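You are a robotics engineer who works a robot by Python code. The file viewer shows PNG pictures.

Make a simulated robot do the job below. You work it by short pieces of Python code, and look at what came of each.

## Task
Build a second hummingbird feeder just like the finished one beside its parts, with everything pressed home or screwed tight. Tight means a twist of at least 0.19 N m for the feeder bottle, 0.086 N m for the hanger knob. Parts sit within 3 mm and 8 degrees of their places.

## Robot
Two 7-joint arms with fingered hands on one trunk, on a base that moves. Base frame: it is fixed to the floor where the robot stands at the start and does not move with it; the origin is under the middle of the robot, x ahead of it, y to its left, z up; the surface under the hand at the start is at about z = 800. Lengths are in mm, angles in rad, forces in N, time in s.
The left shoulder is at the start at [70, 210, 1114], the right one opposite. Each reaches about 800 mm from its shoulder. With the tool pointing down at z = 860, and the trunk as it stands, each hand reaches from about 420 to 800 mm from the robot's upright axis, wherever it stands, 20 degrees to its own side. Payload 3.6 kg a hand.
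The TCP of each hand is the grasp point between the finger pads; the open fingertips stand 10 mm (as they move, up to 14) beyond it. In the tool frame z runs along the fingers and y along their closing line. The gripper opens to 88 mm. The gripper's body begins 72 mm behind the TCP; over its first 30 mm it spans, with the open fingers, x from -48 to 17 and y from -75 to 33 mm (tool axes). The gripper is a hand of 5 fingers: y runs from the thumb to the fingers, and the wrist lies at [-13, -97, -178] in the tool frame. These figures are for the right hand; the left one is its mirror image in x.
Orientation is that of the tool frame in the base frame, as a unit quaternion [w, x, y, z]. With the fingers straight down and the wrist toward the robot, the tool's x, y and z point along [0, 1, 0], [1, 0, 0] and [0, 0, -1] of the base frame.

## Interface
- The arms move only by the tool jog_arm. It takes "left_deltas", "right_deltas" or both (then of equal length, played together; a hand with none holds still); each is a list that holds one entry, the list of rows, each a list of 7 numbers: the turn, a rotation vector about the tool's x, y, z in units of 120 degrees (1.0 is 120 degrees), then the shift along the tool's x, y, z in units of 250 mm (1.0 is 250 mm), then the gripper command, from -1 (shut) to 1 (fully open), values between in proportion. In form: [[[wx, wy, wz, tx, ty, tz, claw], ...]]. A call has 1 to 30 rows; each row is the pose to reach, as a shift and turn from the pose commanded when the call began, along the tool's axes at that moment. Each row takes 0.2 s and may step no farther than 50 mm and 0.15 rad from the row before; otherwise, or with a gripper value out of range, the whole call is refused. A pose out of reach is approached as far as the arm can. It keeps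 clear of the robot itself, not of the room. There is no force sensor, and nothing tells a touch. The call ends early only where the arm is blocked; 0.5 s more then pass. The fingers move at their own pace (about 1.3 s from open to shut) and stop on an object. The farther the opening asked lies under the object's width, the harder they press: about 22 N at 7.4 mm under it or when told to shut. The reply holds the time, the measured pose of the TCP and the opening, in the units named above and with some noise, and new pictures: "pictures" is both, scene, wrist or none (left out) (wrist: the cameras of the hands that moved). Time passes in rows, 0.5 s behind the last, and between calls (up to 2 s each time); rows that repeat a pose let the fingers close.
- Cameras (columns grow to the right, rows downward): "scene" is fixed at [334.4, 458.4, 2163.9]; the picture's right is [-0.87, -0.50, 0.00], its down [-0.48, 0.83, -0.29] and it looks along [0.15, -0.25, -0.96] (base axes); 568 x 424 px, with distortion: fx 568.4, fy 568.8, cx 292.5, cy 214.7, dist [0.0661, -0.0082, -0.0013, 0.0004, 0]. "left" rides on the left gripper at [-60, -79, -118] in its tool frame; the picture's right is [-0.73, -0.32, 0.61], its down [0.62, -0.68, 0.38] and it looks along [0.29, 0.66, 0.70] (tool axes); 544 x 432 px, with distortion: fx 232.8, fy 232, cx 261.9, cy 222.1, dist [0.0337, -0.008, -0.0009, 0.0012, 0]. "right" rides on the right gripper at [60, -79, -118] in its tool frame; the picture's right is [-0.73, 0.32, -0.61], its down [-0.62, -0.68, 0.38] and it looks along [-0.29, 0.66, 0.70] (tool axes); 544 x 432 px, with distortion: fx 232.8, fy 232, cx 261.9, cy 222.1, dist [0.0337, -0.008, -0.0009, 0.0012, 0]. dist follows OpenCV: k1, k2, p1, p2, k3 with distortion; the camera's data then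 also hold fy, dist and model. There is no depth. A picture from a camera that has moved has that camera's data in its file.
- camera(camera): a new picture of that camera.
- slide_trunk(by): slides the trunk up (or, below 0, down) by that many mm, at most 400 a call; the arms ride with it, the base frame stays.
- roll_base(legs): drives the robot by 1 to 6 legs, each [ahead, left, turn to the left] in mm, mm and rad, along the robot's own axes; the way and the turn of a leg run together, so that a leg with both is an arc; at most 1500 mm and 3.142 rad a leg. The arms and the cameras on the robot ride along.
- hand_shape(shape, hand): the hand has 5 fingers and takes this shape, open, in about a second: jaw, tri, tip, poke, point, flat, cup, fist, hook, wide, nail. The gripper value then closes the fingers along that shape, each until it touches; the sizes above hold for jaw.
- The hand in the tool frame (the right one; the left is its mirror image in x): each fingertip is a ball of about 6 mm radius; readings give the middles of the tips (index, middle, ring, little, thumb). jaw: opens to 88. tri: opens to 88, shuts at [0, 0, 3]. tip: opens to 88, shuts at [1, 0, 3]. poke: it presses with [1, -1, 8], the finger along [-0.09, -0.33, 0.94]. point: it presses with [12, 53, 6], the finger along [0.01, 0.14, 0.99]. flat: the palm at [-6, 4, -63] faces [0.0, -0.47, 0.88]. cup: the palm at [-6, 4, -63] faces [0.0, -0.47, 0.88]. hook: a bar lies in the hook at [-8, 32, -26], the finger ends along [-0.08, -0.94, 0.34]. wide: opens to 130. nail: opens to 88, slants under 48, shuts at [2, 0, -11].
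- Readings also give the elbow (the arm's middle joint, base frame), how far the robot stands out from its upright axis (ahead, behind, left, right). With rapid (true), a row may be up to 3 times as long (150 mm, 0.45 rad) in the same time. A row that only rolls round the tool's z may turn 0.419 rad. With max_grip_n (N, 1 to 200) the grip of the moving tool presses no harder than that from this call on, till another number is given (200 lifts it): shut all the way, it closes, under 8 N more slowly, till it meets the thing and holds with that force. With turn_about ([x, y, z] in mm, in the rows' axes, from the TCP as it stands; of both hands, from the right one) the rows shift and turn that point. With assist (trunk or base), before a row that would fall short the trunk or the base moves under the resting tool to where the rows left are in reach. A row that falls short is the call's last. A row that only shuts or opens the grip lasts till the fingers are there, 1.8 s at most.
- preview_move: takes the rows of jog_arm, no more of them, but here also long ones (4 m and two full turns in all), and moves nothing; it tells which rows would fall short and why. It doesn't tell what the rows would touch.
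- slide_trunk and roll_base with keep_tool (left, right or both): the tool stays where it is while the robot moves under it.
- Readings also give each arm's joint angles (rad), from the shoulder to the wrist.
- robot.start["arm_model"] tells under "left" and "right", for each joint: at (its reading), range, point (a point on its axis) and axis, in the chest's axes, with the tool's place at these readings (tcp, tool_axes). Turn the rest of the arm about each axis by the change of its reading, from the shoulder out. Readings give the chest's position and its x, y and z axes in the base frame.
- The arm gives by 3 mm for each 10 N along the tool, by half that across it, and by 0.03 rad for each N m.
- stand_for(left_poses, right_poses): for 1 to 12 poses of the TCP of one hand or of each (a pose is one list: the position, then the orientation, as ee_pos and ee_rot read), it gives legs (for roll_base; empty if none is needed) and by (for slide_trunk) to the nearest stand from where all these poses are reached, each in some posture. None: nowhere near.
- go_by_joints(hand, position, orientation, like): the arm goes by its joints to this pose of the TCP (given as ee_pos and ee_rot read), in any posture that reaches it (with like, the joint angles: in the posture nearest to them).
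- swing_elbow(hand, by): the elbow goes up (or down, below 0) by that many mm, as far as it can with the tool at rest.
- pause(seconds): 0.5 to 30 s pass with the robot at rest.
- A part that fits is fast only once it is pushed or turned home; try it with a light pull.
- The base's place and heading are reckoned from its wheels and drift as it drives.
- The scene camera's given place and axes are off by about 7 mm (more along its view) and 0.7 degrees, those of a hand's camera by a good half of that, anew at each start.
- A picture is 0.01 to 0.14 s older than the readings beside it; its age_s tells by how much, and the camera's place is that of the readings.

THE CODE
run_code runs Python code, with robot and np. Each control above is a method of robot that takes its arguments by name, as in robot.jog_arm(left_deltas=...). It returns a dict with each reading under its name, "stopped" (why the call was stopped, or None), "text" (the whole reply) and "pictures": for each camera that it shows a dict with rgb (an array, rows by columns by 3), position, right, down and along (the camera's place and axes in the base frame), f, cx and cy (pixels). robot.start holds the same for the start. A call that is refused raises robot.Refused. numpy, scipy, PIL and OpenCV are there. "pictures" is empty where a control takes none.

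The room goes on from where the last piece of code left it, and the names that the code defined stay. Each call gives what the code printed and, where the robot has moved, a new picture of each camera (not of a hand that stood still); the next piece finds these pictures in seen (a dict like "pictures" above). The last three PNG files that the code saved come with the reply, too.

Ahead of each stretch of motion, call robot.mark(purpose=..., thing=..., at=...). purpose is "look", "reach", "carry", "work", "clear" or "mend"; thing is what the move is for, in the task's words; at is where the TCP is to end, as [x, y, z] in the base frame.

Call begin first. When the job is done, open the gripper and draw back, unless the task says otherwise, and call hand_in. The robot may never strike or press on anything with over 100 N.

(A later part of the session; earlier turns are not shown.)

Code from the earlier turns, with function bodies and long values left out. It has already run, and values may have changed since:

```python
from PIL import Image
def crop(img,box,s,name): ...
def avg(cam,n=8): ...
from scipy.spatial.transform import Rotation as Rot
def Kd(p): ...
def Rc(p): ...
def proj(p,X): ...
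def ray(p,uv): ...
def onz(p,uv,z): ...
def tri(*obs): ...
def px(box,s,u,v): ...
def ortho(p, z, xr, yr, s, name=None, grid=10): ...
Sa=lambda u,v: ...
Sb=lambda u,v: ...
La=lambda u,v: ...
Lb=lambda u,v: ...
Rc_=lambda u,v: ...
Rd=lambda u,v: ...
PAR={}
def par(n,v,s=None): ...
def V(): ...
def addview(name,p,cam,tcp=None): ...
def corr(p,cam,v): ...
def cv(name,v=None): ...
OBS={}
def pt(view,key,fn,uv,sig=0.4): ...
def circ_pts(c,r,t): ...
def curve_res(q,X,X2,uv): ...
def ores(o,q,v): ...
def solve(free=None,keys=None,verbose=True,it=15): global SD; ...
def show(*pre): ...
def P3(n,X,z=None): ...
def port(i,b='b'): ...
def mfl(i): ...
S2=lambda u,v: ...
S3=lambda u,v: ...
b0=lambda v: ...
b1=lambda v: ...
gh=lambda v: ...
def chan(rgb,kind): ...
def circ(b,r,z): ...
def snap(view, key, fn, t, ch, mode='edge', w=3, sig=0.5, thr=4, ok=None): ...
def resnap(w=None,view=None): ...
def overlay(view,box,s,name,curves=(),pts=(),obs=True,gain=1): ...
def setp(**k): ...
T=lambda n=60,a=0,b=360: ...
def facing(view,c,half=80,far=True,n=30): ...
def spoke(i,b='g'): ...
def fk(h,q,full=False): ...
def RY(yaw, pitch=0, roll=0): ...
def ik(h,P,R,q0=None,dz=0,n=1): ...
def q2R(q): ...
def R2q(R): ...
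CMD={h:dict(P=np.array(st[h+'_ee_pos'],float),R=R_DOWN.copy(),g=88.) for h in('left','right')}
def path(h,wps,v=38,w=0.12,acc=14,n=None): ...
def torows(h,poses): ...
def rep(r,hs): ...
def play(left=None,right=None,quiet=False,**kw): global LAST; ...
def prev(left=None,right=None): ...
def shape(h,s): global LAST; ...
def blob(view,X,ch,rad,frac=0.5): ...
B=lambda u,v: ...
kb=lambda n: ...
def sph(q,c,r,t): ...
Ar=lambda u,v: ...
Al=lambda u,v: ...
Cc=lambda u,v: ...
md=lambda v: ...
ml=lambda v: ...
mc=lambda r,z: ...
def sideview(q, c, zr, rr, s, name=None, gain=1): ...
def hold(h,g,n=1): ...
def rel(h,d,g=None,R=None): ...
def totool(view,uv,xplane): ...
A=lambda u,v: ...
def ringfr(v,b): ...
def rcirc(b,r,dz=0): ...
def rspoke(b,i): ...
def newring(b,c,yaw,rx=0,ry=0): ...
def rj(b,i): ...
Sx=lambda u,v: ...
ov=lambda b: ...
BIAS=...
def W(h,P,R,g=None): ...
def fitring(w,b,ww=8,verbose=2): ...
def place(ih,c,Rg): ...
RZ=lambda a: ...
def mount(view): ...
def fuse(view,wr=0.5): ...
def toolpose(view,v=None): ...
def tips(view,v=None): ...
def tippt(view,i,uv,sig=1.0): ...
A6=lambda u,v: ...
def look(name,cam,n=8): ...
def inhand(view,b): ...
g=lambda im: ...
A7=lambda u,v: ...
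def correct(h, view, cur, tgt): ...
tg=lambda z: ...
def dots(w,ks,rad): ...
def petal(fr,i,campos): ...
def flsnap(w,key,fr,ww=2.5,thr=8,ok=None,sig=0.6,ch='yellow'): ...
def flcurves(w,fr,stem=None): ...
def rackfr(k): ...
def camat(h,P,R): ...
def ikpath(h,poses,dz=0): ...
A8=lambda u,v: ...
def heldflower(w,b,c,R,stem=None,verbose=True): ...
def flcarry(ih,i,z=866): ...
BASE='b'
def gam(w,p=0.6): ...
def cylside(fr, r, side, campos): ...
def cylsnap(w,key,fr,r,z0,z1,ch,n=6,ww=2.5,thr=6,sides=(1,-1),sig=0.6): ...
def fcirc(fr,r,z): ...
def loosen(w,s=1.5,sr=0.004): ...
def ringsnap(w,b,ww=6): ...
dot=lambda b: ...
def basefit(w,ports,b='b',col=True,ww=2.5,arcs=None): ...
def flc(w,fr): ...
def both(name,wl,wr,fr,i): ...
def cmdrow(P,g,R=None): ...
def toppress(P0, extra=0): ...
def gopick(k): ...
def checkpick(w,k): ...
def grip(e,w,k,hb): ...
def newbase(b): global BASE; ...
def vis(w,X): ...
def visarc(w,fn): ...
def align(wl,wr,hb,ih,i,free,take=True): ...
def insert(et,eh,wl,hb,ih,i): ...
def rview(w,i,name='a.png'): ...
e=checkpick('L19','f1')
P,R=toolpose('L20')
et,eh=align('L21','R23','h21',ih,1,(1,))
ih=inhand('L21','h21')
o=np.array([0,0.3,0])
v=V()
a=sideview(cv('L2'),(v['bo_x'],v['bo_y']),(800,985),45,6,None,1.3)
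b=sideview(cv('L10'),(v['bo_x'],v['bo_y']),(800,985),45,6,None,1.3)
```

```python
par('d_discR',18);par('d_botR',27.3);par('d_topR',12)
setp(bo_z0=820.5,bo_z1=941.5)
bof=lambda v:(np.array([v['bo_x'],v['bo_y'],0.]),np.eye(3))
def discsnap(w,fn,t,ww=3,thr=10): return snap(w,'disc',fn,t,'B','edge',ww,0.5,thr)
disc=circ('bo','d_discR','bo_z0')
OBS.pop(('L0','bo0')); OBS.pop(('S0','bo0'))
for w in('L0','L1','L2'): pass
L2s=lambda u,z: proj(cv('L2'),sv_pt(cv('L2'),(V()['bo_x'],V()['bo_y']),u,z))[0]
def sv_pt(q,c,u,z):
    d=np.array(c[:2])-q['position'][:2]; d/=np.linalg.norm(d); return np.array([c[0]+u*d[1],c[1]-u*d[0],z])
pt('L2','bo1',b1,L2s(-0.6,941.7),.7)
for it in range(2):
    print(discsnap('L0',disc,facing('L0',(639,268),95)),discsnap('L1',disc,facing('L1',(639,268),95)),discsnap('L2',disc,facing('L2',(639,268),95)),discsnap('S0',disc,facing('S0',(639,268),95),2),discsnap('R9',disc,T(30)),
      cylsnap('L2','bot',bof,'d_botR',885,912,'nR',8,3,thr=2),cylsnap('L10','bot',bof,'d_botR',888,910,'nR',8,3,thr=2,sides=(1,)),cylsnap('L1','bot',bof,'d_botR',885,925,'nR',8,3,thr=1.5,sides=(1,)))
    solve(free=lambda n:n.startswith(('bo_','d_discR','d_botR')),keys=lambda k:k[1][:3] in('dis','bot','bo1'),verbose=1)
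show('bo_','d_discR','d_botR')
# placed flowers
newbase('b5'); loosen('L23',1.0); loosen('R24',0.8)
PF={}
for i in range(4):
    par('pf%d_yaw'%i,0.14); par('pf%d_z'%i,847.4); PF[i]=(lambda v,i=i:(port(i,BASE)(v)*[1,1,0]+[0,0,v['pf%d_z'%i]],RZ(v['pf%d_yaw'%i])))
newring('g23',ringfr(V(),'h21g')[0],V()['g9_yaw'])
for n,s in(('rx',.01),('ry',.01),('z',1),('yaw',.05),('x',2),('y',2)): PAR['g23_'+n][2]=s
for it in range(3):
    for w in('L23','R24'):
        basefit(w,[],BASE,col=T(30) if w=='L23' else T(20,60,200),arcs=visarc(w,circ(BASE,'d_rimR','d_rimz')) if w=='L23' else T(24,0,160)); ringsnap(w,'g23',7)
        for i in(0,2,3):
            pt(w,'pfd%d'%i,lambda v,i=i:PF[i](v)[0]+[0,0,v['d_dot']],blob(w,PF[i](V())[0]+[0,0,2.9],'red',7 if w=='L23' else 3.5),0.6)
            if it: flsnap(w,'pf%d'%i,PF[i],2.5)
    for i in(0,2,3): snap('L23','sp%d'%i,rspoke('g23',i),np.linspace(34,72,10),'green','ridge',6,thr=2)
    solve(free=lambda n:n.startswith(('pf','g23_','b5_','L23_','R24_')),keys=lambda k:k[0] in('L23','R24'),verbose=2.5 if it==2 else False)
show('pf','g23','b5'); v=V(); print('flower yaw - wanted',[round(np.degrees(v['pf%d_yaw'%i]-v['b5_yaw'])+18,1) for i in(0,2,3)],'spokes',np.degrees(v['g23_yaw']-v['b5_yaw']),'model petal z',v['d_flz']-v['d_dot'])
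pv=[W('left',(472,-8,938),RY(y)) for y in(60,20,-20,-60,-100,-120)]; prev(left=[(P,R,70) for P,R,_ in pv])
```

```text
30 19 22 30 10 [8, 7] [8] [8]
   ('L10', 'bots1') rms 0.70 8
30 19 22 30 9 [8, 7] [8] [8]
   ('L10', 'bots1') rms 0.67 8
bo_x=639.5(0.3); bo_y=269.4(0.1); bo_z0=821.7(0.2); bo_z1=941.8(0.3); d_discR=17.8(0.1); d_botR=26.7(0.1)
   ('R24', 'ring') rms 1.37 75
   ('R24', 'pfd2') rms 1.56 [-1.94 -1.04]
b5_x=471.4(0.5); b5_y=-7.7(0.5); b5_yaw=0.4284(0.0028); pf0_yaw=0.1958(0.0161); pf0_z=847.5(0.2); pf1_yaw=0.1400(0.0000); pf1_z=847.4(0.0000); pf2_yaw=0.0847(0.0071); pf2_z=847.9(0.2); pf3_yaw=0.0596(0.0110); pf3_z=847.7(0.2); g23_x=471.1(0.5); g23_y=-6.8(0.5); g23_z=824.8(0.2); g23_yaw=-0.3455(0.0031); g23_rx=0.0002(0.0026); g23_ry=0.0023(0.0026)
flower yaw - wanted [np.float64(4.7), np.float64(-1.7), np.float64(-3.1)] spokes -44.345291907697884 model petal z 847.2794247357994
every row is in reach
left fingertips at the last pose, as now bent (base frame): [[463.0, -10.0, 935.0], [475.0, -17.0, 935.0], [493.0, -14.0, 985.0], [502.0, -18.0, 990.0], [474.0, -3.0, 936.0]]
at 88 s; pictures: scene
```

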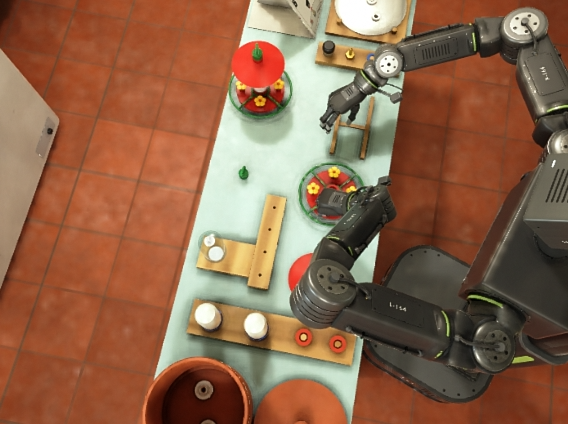

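```python
v=V(); by=np.degrees(v['b5_yaw']); bcen=np.array([v['b5_x'],v['b5_y'],0])
tang=RZ(v['b5_yaw'])[:,0]; rad=-RZ(v['b5_yaw'])[:,1]
Rh=RY(by,0,40); 
for s in(1,-1):
    Rt=Rot.from_rotvec(s*np.radians(4.7)*rad).as_matrix()@Rh
    if Rt[2,1]>0: Rh2=Rt
Rh=Rh2; TT=np.array([[7,26,3],[-7.5,27,3],[0,-26.5,2.5]])
Ph=bcen+43*rad-26.0*tang+[0,0,826.1]-Rh@TT[2]
X=Ph+TT@Rh.T; print(Ph,np.c_[(X-bcen)@rad,(X-bcen)@tang,X[:,2]],'cam',camat('right',Ph,Rh)['position'])
Pb=np.array([v['bo_x'],v['bo_y'],0])
pl=path('left',[rel('left',(0,0,22),10),W('left',(500,105,940),RY(10),76),W('left',Pb+[-30,-40,992],RY(12),76),W('left',Pb+[0,0,975],RY(12),76),W('left',Pb+[0,0,945],RY(12),76)],v=38,acc=13)
pr=path('right',[W('right',Ph-Rh[:,2]*70+[0,0,8],Rh,43),W('right',Ph-Rh[:,2]*25+[0,0,5],Rh,43),W('right',Ph+[0,0,9],Rh,43)],v=24,w=0.11,acc=9)
pr=hold('right',53.5,3)+pr; print(len(pl),len(pr)); prev(pl,pr); print(ikpath('right',pr)[::3])
```

```text
[490.14 -48.13 830.18] [[ 37.32  25.99 834.5 ]
 [ 48.42  27.75 825.3 ]
 [ 43.   -26.   826.1 ]] cam [ 420.26 -108.87  951.88]
14 15
every row is in reach
left fingertips at the last pose, as now bent (base frame): [[646.0, 263.0, 942.0], [644.0, 277.0, 942.0], [629.0, 288.0, 992.0], [626.0, 298.0, 997.0], [634.0, 266.0, 943.0]]
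right fingertips at the last pose, as now bent (base frame): [[517.0, -28.0, 845.0], [522.0, -38.0, 835.0], [503.0, -94.0, 861.0], [506.0, -104.0, 859.0], [460.0, -61.0, 834.0]]
[[ 1.38  0.98 -1.7   1.59  2.24 -0.57 -0.8   0.  ]
 [ 1.39  0.98 -1.7   1.6   2.24 -0.57 -0.77  0.  ]
 [ 1.51  1.   -1.81  1.72  2.21 -0.49 -0.4   0.  ]
 [ 1.63  0.96 -1.98  1.83  2.19 -0.32  0.02  0.  ]
 [ 1.64  0.83 -2.15  1.85  2.15 -0.1   0.17  0.  ]]
at 88 s; pictures: scene
```

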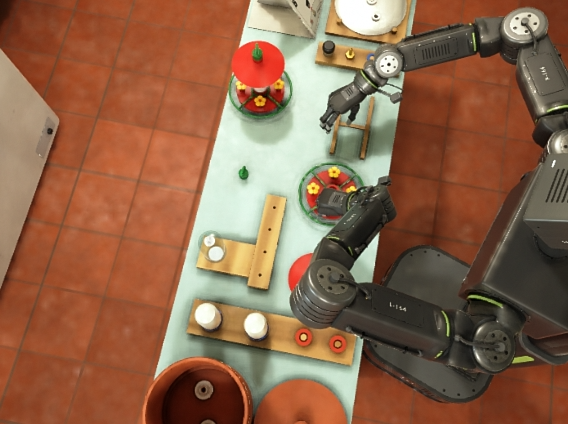

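```python
robot.mark(purpose='reach',thing='feeder bottle (the right hand goes to steady the base)',at=(Pb+[0,0,920]).tolist())
r=play(pl,pr,max_grip_n=8); print(r['right_fingertips'])
look('L24','left'); look('R25','right')
top=circ('bo','d_topR','bo_z1')
def botc(w,fr,z0,z1): 
    v=V(); return [cylside(fr,'d_botR',s,cv(w)['position'])(v,np.array([z0,z1])*s) for s in(1,-1)]
overlay('L24',(170,150,400,400),5,'a.png',[disc,top]+botc('L24',bof,836,927),gain=1.4)
bC=lambda b:[circ(b,'d_rimR','d_rimz'),circ(b,'d_colRi','d_colz'),circ(b,'d_colRo','d_colz')]
overlay('R25',(60,100,360,400),4,'b.png',bC('b5')+ov('g23'),gain=1.2)
```

```text
left t=92.3 pos [638.3 268.5 943.5] err [-2.59 -1.58 -1.2 ] rot err(mrad) [ 1.  3. -3.] w 78.3 q [1.976, 0.777, -2.138, 1.536, 1.283, -0.942, 1.107]
right t=92.3 pos [491.  -48.8 839.1] err [-0.84  0.23  0.92] rot err(mrad) [-1.  4.  1.] w 42.8 q [1.689, 0.778, -2.231, 1.869, 2.047, -0.021, 0.307]
[[7.1, 26.1, 3.2], [-7.2, 27.1, 2.5], [-21.2, -5.8, -46.8], [-30.6, -7.4, -51.8], [-0.4, -27.5, 2.7]]
at 92 s; pictures: scene, right, left, a.png, b.png
```

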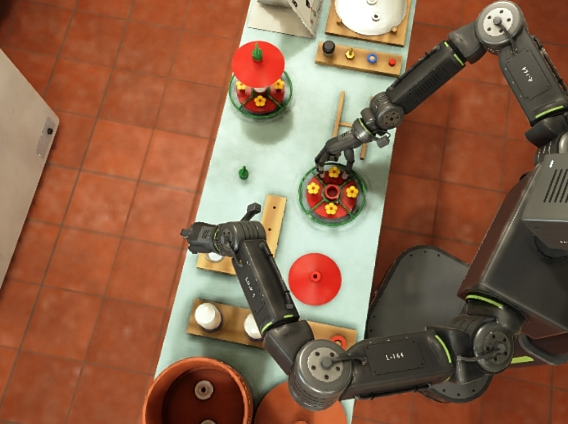

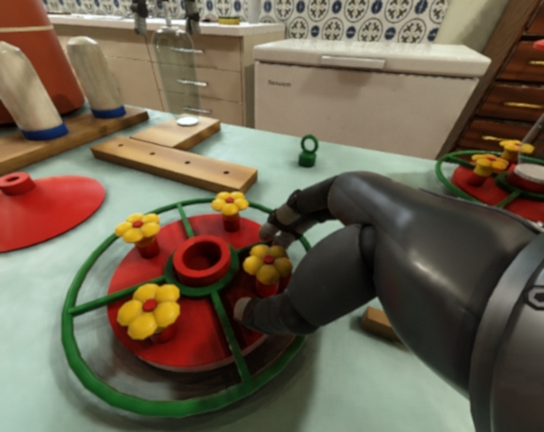

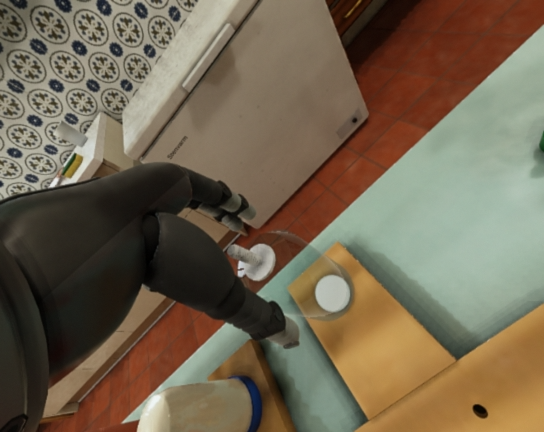

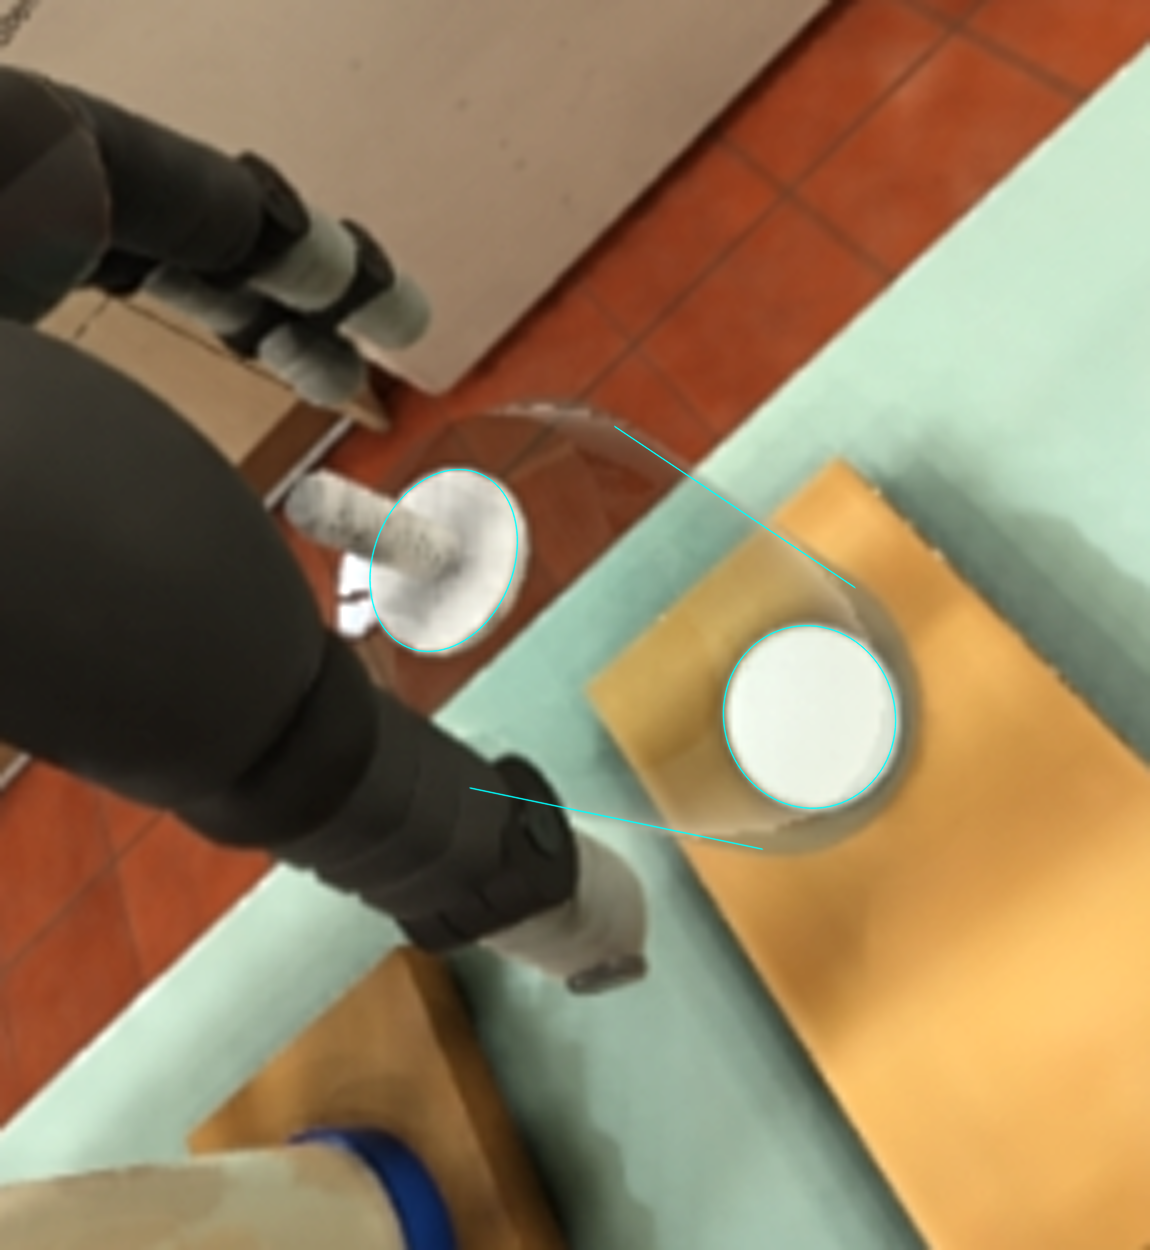

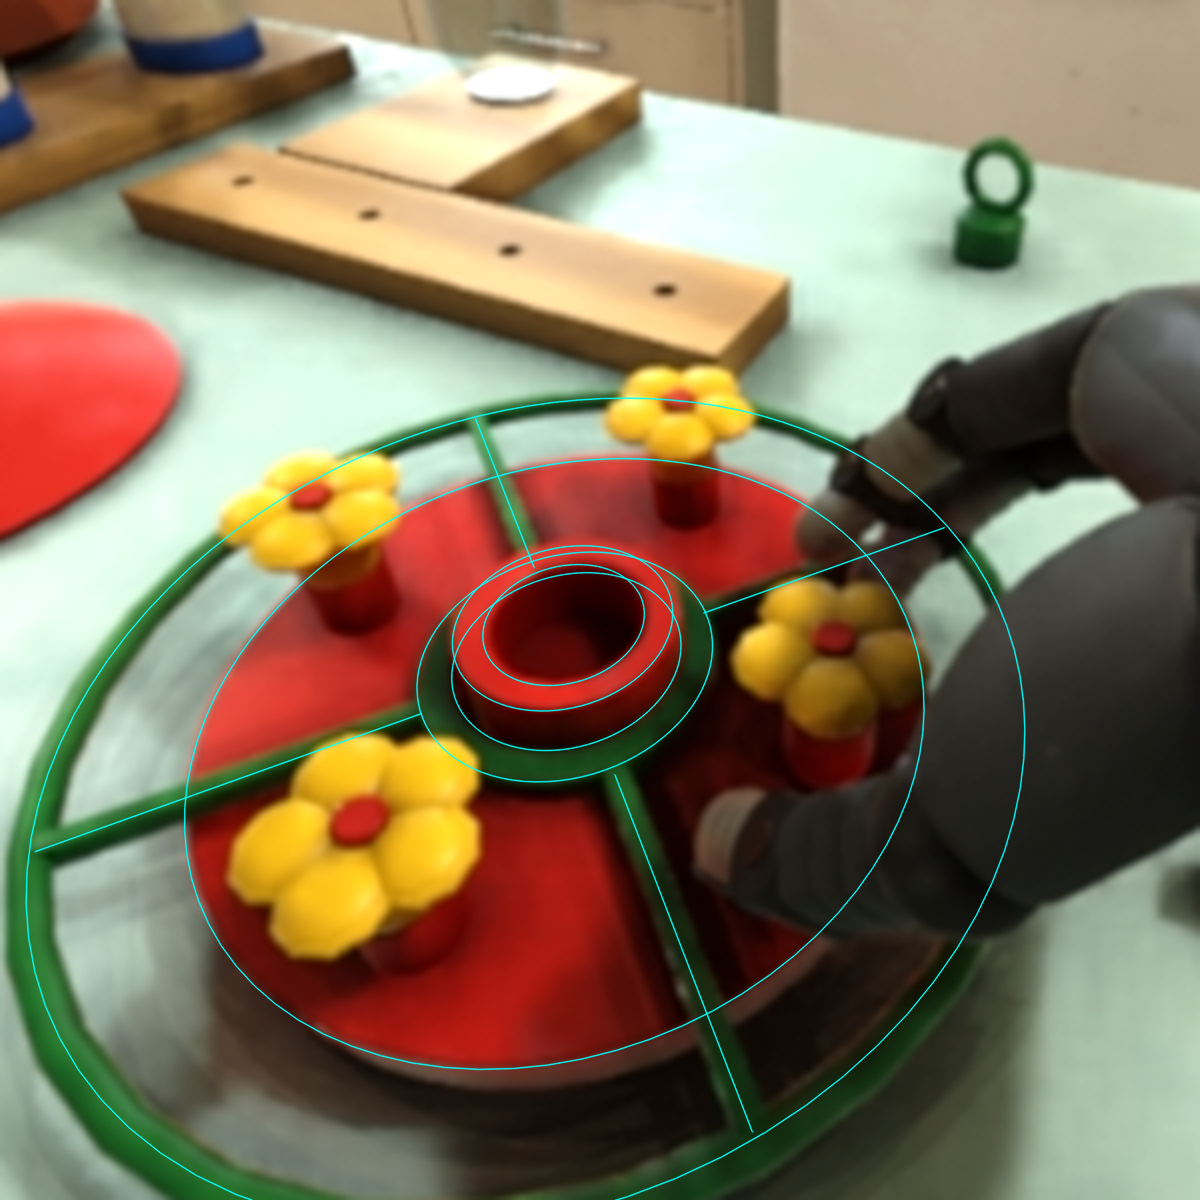

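```python
p=path('left',[rel('left',(1.0,0.8,-24),70)],v=12,acc=6)
r=play(left=p+[(p[-1][0],p[-1][1],0)],max_grip_n=8); print(r['left_fingertips'])
look('L25','left')
overlay('L25',(170,150,400,400),5,'a.png',[disc,top]+botc('L25',bof,836,927),gain=1.4)
```

```text
left t=95.3 pos [639.5 269.6 922.1] err [-2.39 -1.28  1.4 ] rot err(mrad) [ 1.  3. -3.] w 51.7 q [1.927, 0.773, -2.143, 1.529, 1.237, -0.909, 1.14]
[[-7.9, 28.2, 4.5], [6.7, 29.5, 2.8], [21.2, -5.7, -46.2], [31.0, -7.8, -52.4], [0.8, -36.1, 2.2]]
at 95 s; pictures: scene, left, a.png
```

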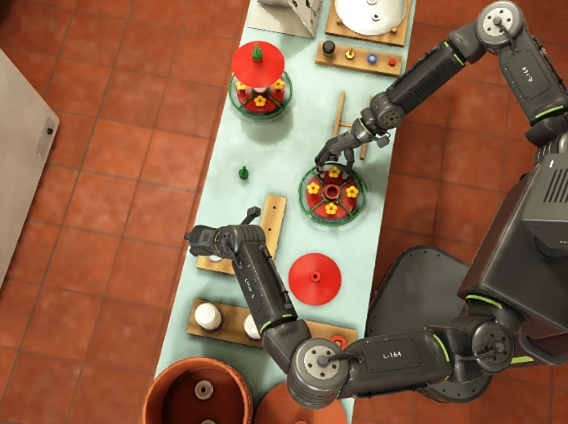

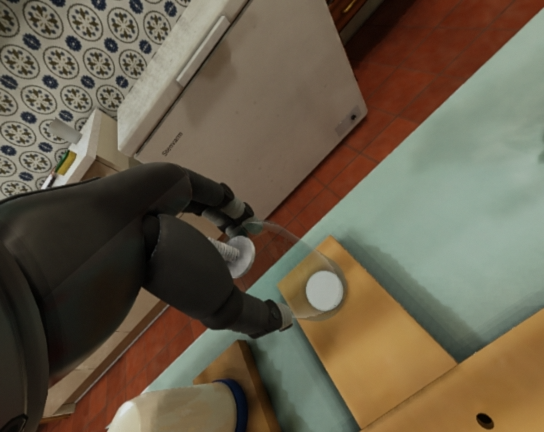

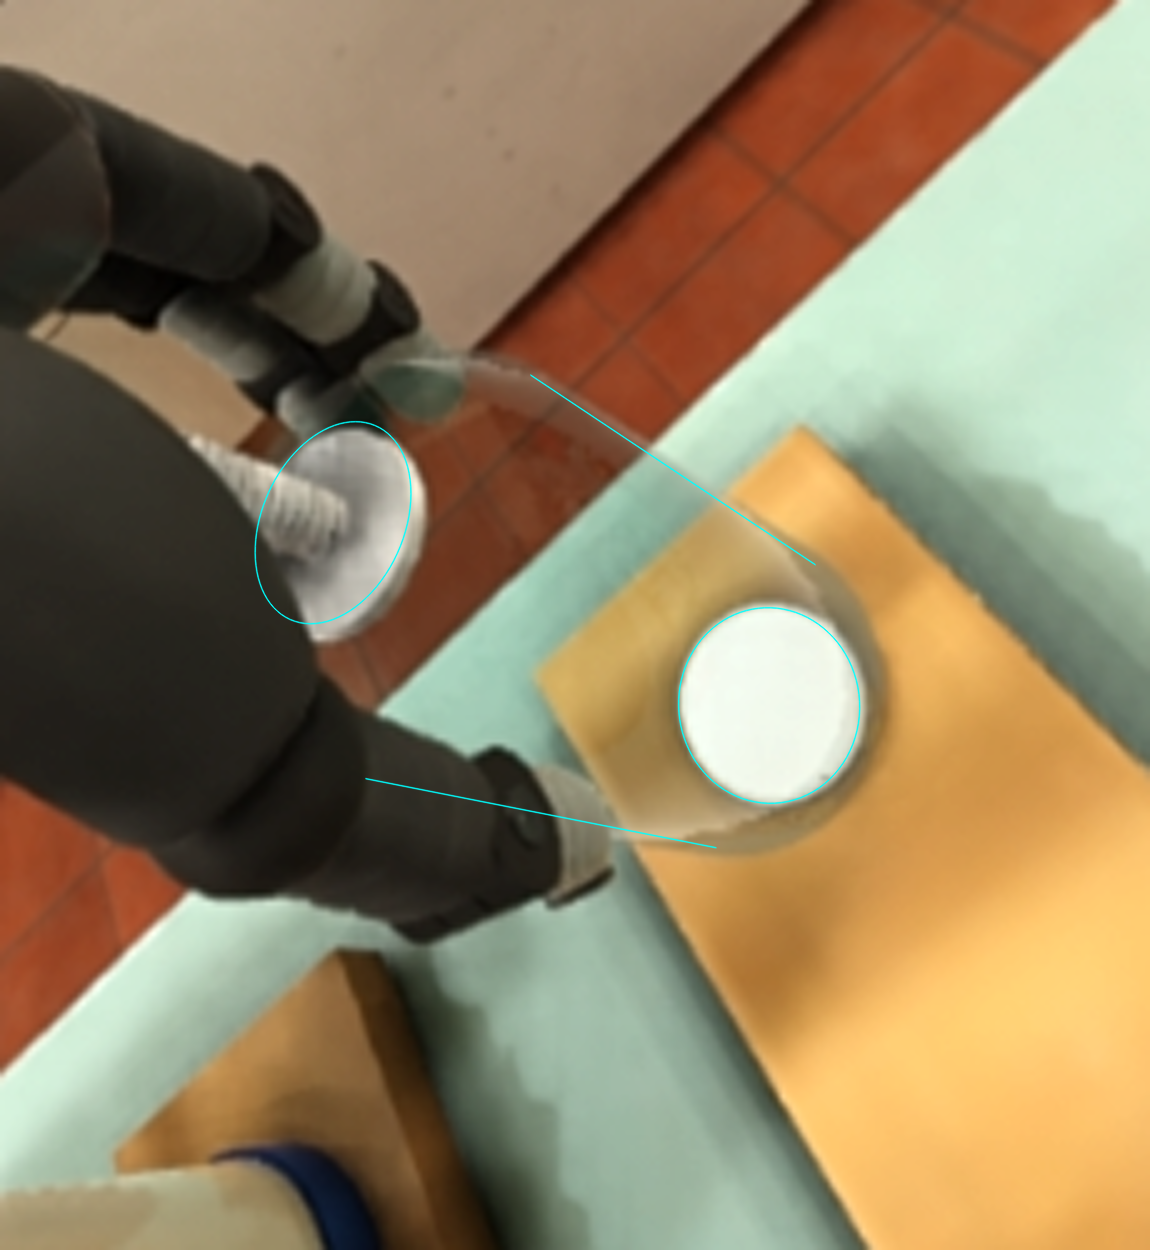

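```python
v=V(); robot.mark(purpose='carry',thing='feeder bottle',at=[v['b5_x'],v['b5_y'],950])
Y0=55; Rs=RY(Y0); Pt=np.array([v['b5_x'],v['b5_y'],961])+Rs[:,1]*2.2
a=[rel('left',(0,0,d)) for d in(4,12,24)]
sv=CMD['left']; CMD['left']=dict(P=a[-1][0],R=a[-1][1],g=0)
b=path('left',[(a[-1][0]+[-5,-8,25],RY(13)),W('left',(600,205,992),RY(21)),W('left',Pt+[14,24,29],RY(52)),W('left',Pt+[0,0,14],Rs),W('left',Pt,Rs)],v=30,acc=11); CMD['left']=sv
print(ikpath('left',a+b)[::4])
r=play(left=a+b+b[-1:]); print(r['left_fingertips'])
look('L26','left'); look('R26','right')
overlay('L26',(170,150,400,400),5,'a.png',bC('b5'),gain=1.3)
overlay('R26',(120,60,290,310),5,'b.png',bC('b5'),gain=1.2)
```

```text
[[ 1.92  0.76 -2.14  1.5   1.25 -0.9   1.13  0.  ]
 [ 1.99  0.76 -2.12  1.52  1.31 -0.98  1.1   0.  ]
 [ 2.08  0.61 -2.08  1.75  1.28 -1.3   1.63  0.  ]
 [ 2.23  0.22 -2.18  1.78  1.59 -1.4   2.16  0.  ]
 [ 2.28 -0.11 -2.23  1.67  1.88 -1.39  2.42  0.  ]]
left t=100.2 pos [471.9  -6.1 959.6] err [-2.14 -0.94 -1.1 ] rot err(mrad) [ 3.  4. -2.] w 48.0 q [2.281, -0.106, -2.22, 1.688, 1.871, -1.4, 2.431]
[[-6.6, 27.8, 3.7], [7.1, 27.5, 3.0], [20.6, -4.6, -55.7], [30.4, -4.9, -58.6], [-0.3, -34.5, 1.9]]
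at 100 s; pictures: scene, left, a.png, b.png
```

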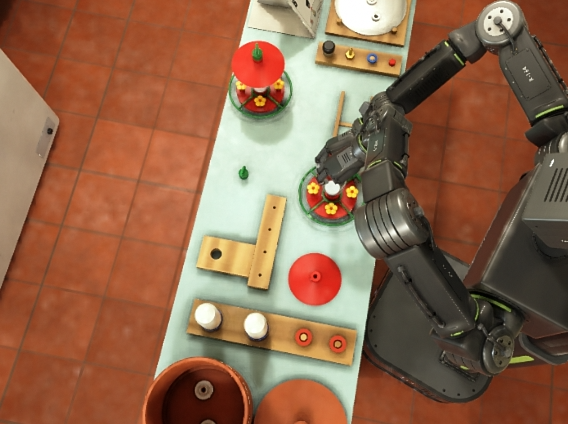

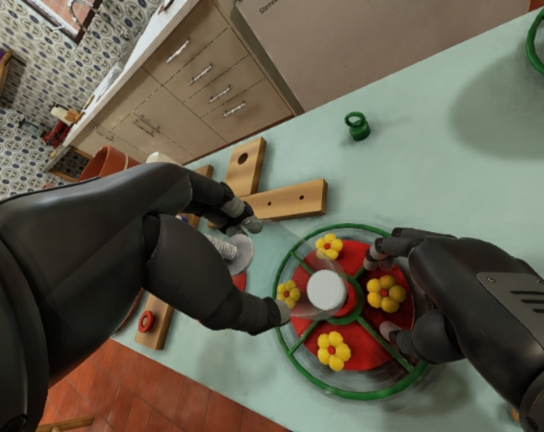

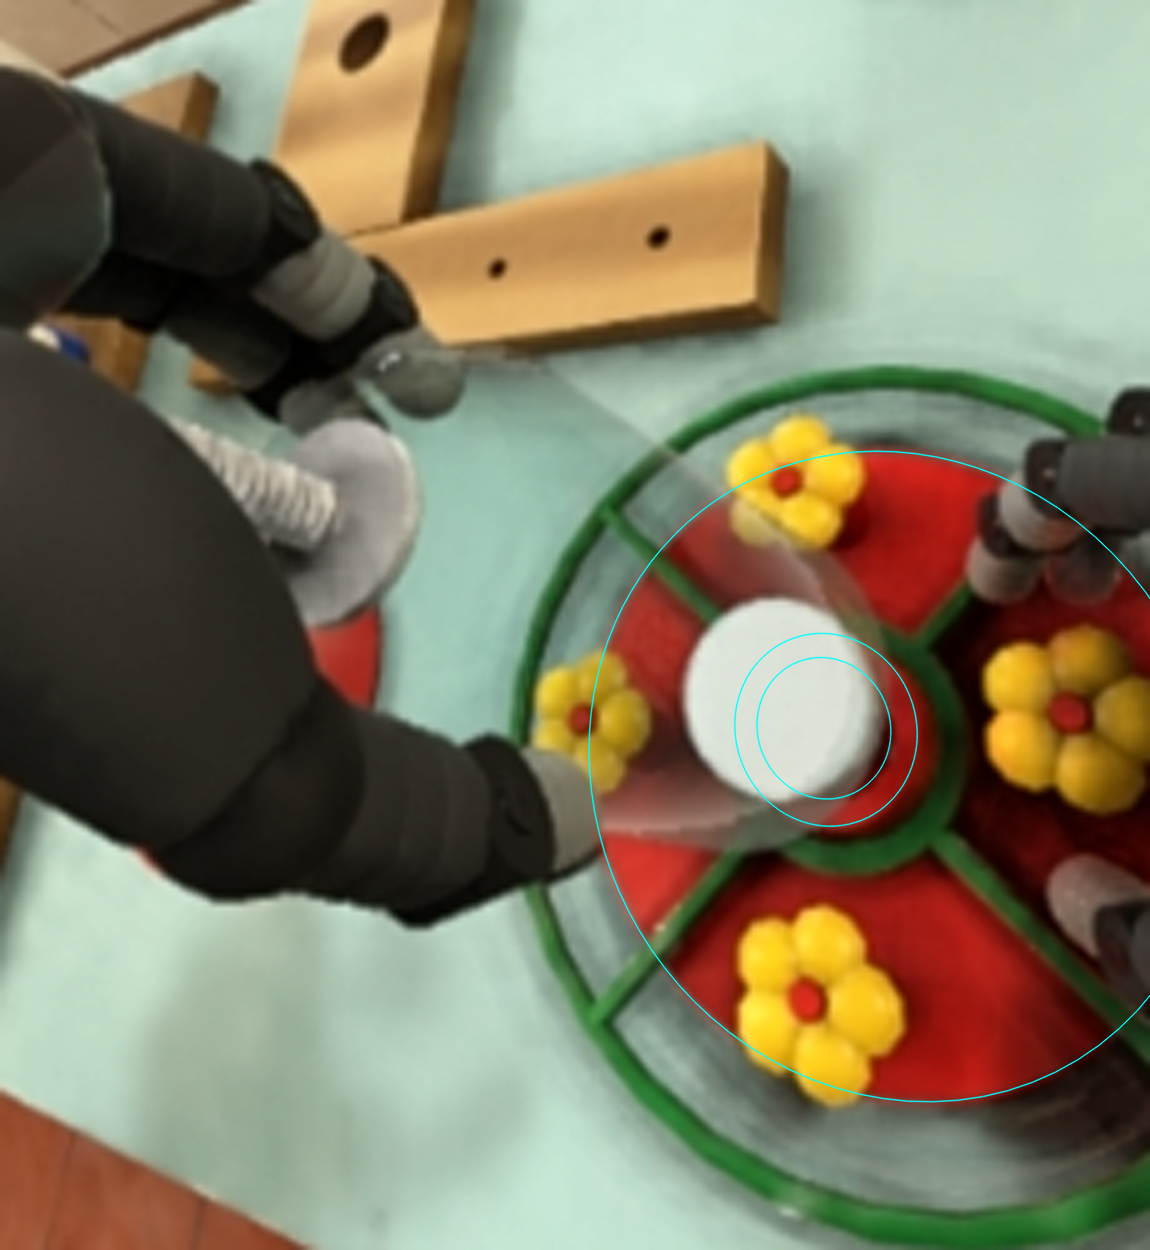

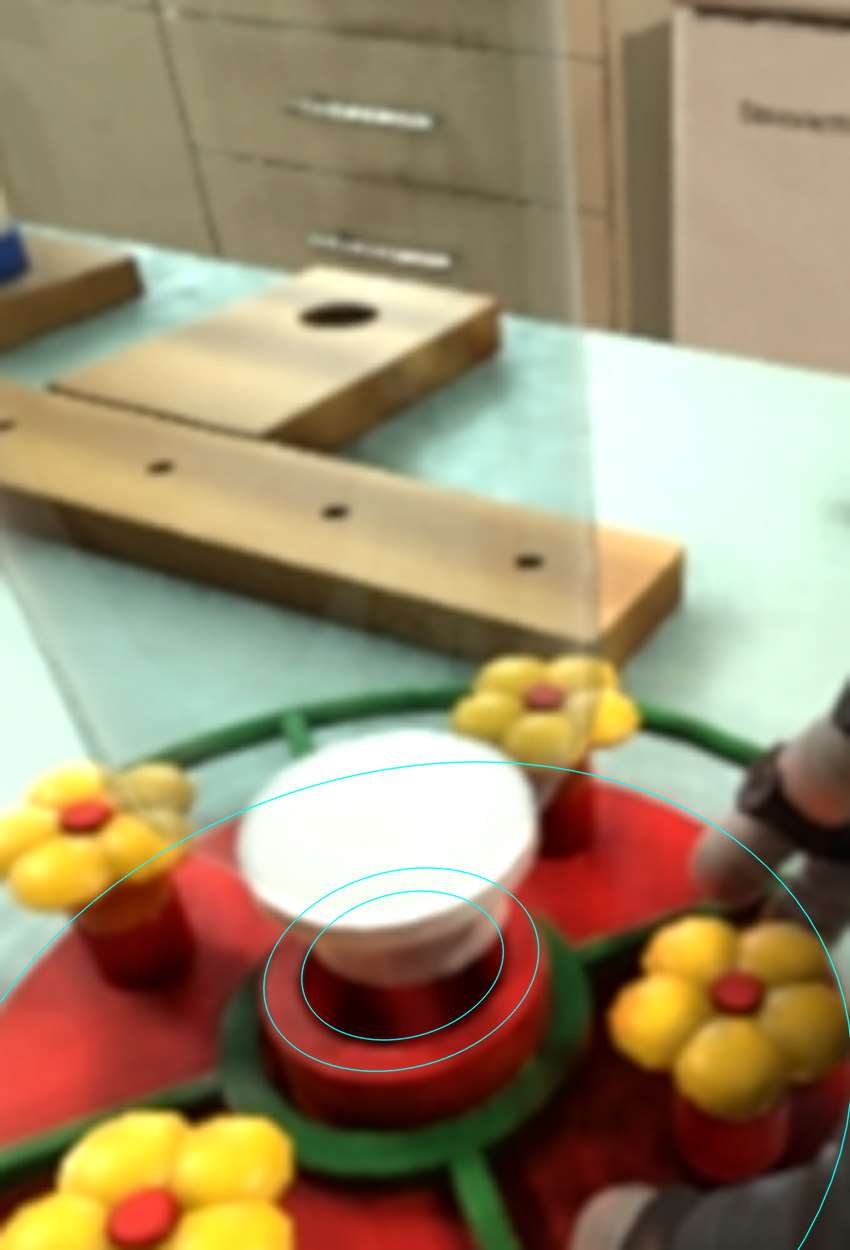

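```python
par('d_neckR',13,1); par('d_neckz',-15.5,3); par('d_botH',120.1,0.5)
def basedots(w,idx,rad,b=None):
    b=b or BASE
    for i in idx:
        fn=lambda v,i=i:port(i,b)(v)*[1,1,0]+[0,0,850.6]
        pt(w,'pfd%d'%i,fn,blob(w,fn(V()),'red',rad[i] if isinstance(rad,dict) else rad),0.5)
def newbot(b,c,R=np.eye(3)):
    newring(b,c,0,-R[1,2],R[0,2])
    for n,s in(('rx',.05),('ry',.05),('yaw',1e-5),('x',4),('y',4),('z',4)): PAR[b+'_'+n][2]=s
    return lambda v:ringfr(v,b)
def botfit(wl,wr,b,c,neck=False,idl=(0,2,3),idr=(0,1,2,3),extra=()):
    fr=newbot(b,c); ws=[w for w in(wl,wr) if w]
    for w in ws: loosen(w,1.0,0.003)
    for it in range(4):
        ww=5 if it==0 else 2.5; c=fr(V())[0]
        if wl:
            basedots(wl,idl,4.5); snap(wl,'disc',fcirc(fr,'d_discR',0),facing(wl,c,100),'B','edge',ww,0.5,8)
            snap(wl,'top',fcirc(fr,'d_topR','d_botH'),facing(wl,c,35,n=10)-np.radians(45),'B','edge',ww,0.7,6)
        basedots(wr,idr,{0:4,1:4.5,2:7,3:6}); snap(wr,'disc',fcirc(fr,'d_discR',0),facing(wr,c,100),'B','edge',ww,0.5,8)
        snap(wr,'colo',circ(BASE,'d_colRo','d_colz'),facing(wr,c,60,False,14),'R','edge',2.5,0.6,5)
        if it:
            cylsnap(wr,'bot',fr,'d_botR',30,75,'nY',14,3.5,thr=1.5,sig=1.0)
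            if neck:
                snap(wr,'neck',fcirc(fr,'d_neckR','d_neckz'),facing(wr,c,75,False,16),'B','edge',3.5,0.5,5); snap(wr,'coli',circ(BASE,'d_colRi','d_colz'),facing(wr,c,70,False,14),'nR','edge',2.5,0.6,5)
        solve(free=lambda n:n.startswith(tuple(w+'_' for w in ws)+(b+'_',BASE+'_')+extra),keys=lambda k:k[0] in ws,verbose=2 if it==3 else False)
    show(b+'_',BASE+'_',*extra); v=V(); c,R=fr(v); bc=np.array([v[BASE+'_x'],v[BASE+'_y'],v['d_colz']])
    print('disc-collar',c-bc,'neck end',c+R[:,2]*v['d_neckz']-bc,'top',c+R[:,2]*v['d_botH']-bc)
    cs=lambda w:[fcirc(fr,'d_discR',0),fcirc(fr,'d_topR','d_botH'),fcirc(fr,'d_neckR','d_neckz')]+botc(w,fr,15,105)+bC(BASE)
    ims=[overlay(wr,(120,60,290,310),4,None,cs(wr),gain=1.1)]
    if wl: ims.append(overlay(wl,(190,140,400,390),4,None,cs(wl),gain=1.3))
    Image.fromarray(np.hstack(ims)).save('a.png'); return fr
newbase('b6'); setp(d_topR=12.2)
fr=botfit('L26','R26','t26',(471.5,-7.7,859),True,extra=('d_neck','d_colRo'))
print(toolpose('L26')[0]-CMD['left']['P'],inhand('L26','t26'))
```

```text
('R26', 'bots1') rms 1.97 14
   ('R26', 'bots-1') rms 1.77 14
d_colRo=18.9(0.2); d_neckR=13.1(0.2); d_neckz=-16.5(0.4); b6_x=471.1(0.6); b6_y=-8.0(0.6); b6_yaw=0.4296(0.0038); t26_x=473.2(0.6); t26_y=-8.7(0.7); t26_z=863.3(0.4); t26_yaw=0.0000(0.0000); t26_rx=0.0097(0.0044); t26_ry=-0.0141(0.0028)
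disc-collar [ 2.1  -0.67 27.19] neck end [ 2.33 -0.51 10.66] top [  0.41  -1.84 147.27]
[-1.53 -1.15 -0.76] (array([-2.46, -1.52, 96.6 ]), array([[-0.82,  0.58,  0.01],
       [ 0.58,  0.82, -0.02],
       [-0.02, -0.01, -1.  ]]))
at 100 s; pictures: a.png
```

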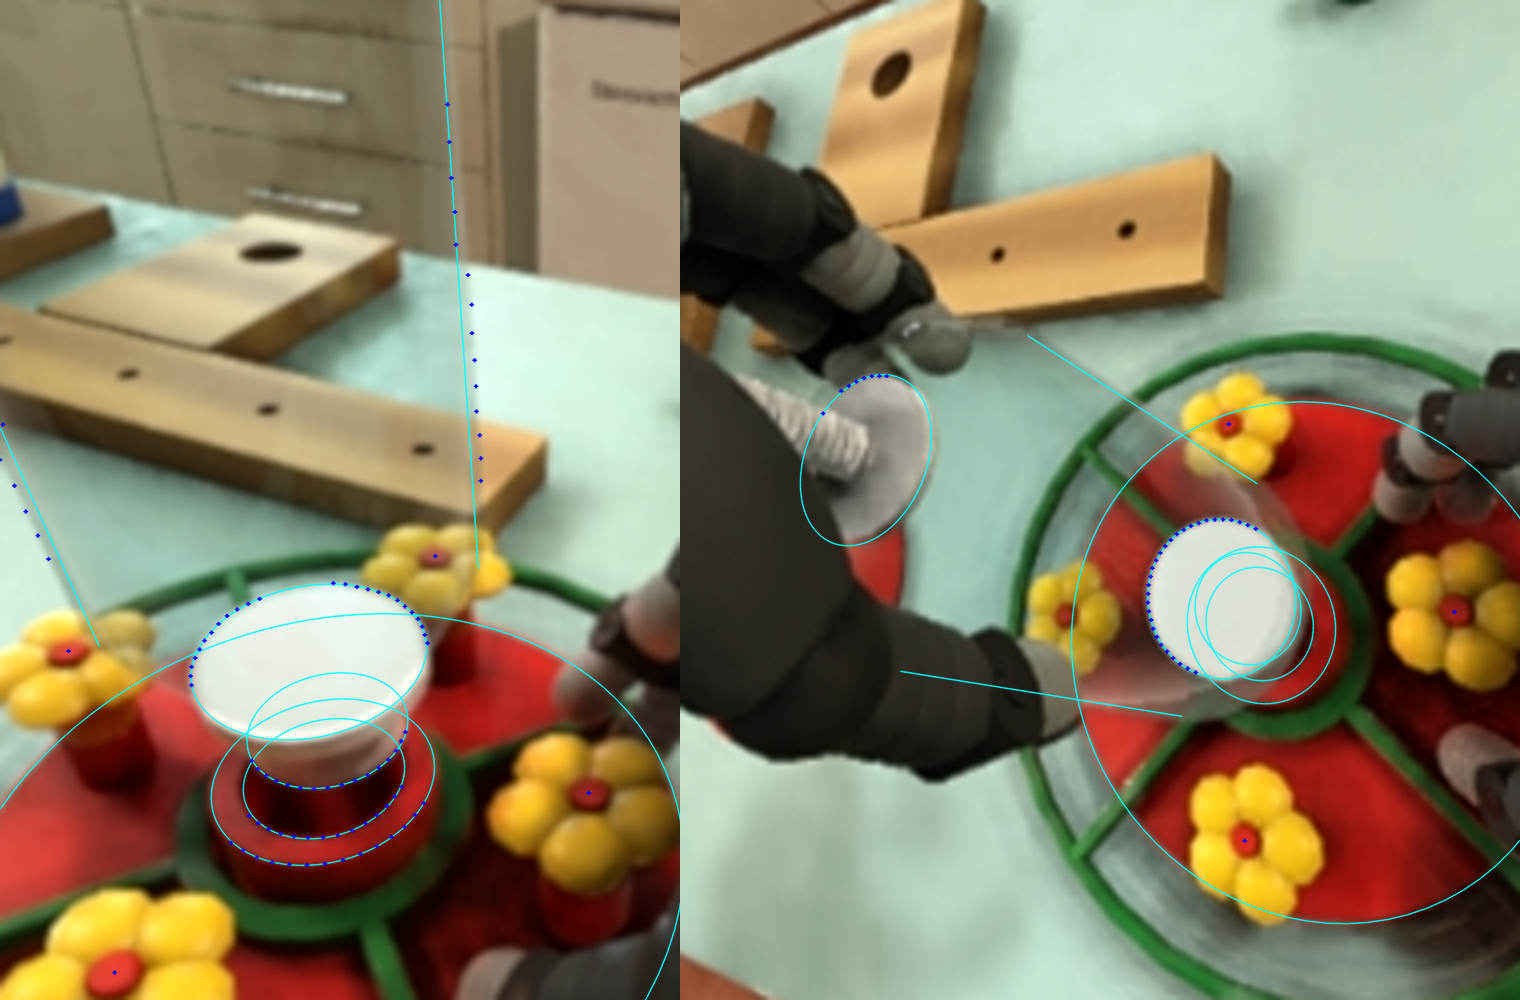

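```python
look('S26','scene',16)
f25=newbot('t25',(639.5,269.4,821.7)); PAR['t25_z'][2]=0.5; PAR['t25_x'][2]=0.7; PAR['t25_y'][2]=0.7; f24=newbot('t24',(639.5,269.4,821.7)); 
for n,s in(('x',.4),('y',.4),('z',.4),('rx',.004),('ry',.004)): PAR['t24_'+n][2]=s
par('d_discRl',17.8,0.5)
for it in range(3):
    for w,f in(('L25',f25),('L24',f24)):
        c=f(V())[0]; snap(w,'disc',fcirc(f,'d_discRl',0),facing(w,c,100),'B','edge',3,0.5,8)
        snap(w,'top',fcirc(f,'d_topR','d_botH'),np.r_[facing(w,c,25,n=8)-np.radians(60),facing(w,c,25,n=8)+np.radians(90)] if w=='L24' else facing(w,c,25,n=10)-np.radians(60),'B','edge',4,0.7,6)
    solve(free=lambda n:n.startswith(('t25_','t24_','L25_','L24_','d_discRl','d_topR','d_botH')),keys=lambda k:k[0] in('L25','L24'),verbose=1.5)
show('t25','t24','d_disc','d_topR','d_botH'); print(inhand('L25','t25')[0])
overlay('S26',(300,160,365,225),12,'a.png',[fcirc(fr,'d_discR',0)]+bC(BASE),pts=[port(i,BASE)(V())*[1,1,0]+[0,0,850.6] for i in range(4)])
a=overlay('L25',(205,215,365,325),8,None,[fcirc(f25,'d_discRl',0),fcirc(f25,'d_topR','d_botH')],gain=1.1); b=overlay('L26',(205,215,365,325),8,None,[fcirc(fr,'d_discRl',0),fcirc(fr,'d_topR','d_botH')],gain=1.1)
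Image.fromarray(np.vstack([a,b])).save('b.png')
```

```text
d_discR=17.8(0.0000); d_topR=12.1(0.2); d_botH=120.3(0.4); t25_x=639.6(0.5); t25_y=269.1(0.5); t25_z=821.7(0.5); t25_yaw=0.0000(0.0000); t25_rx=-0.0084(0.0068); t25_ry=-0.0109(0.0048); t24_x=639.4(0.3); t24_y=269.2(0.3); t24_z=821.6(0.4); t24_yaw=-0.0000(0.0000); t24_rx=-0.0015(0.0030); t24_ry=0.0006(0.0026); d_discRl=17.8(0.1)
[-0.17 -0.47 99.6 ]
at 100 s; pictures: a.png, b.png
```

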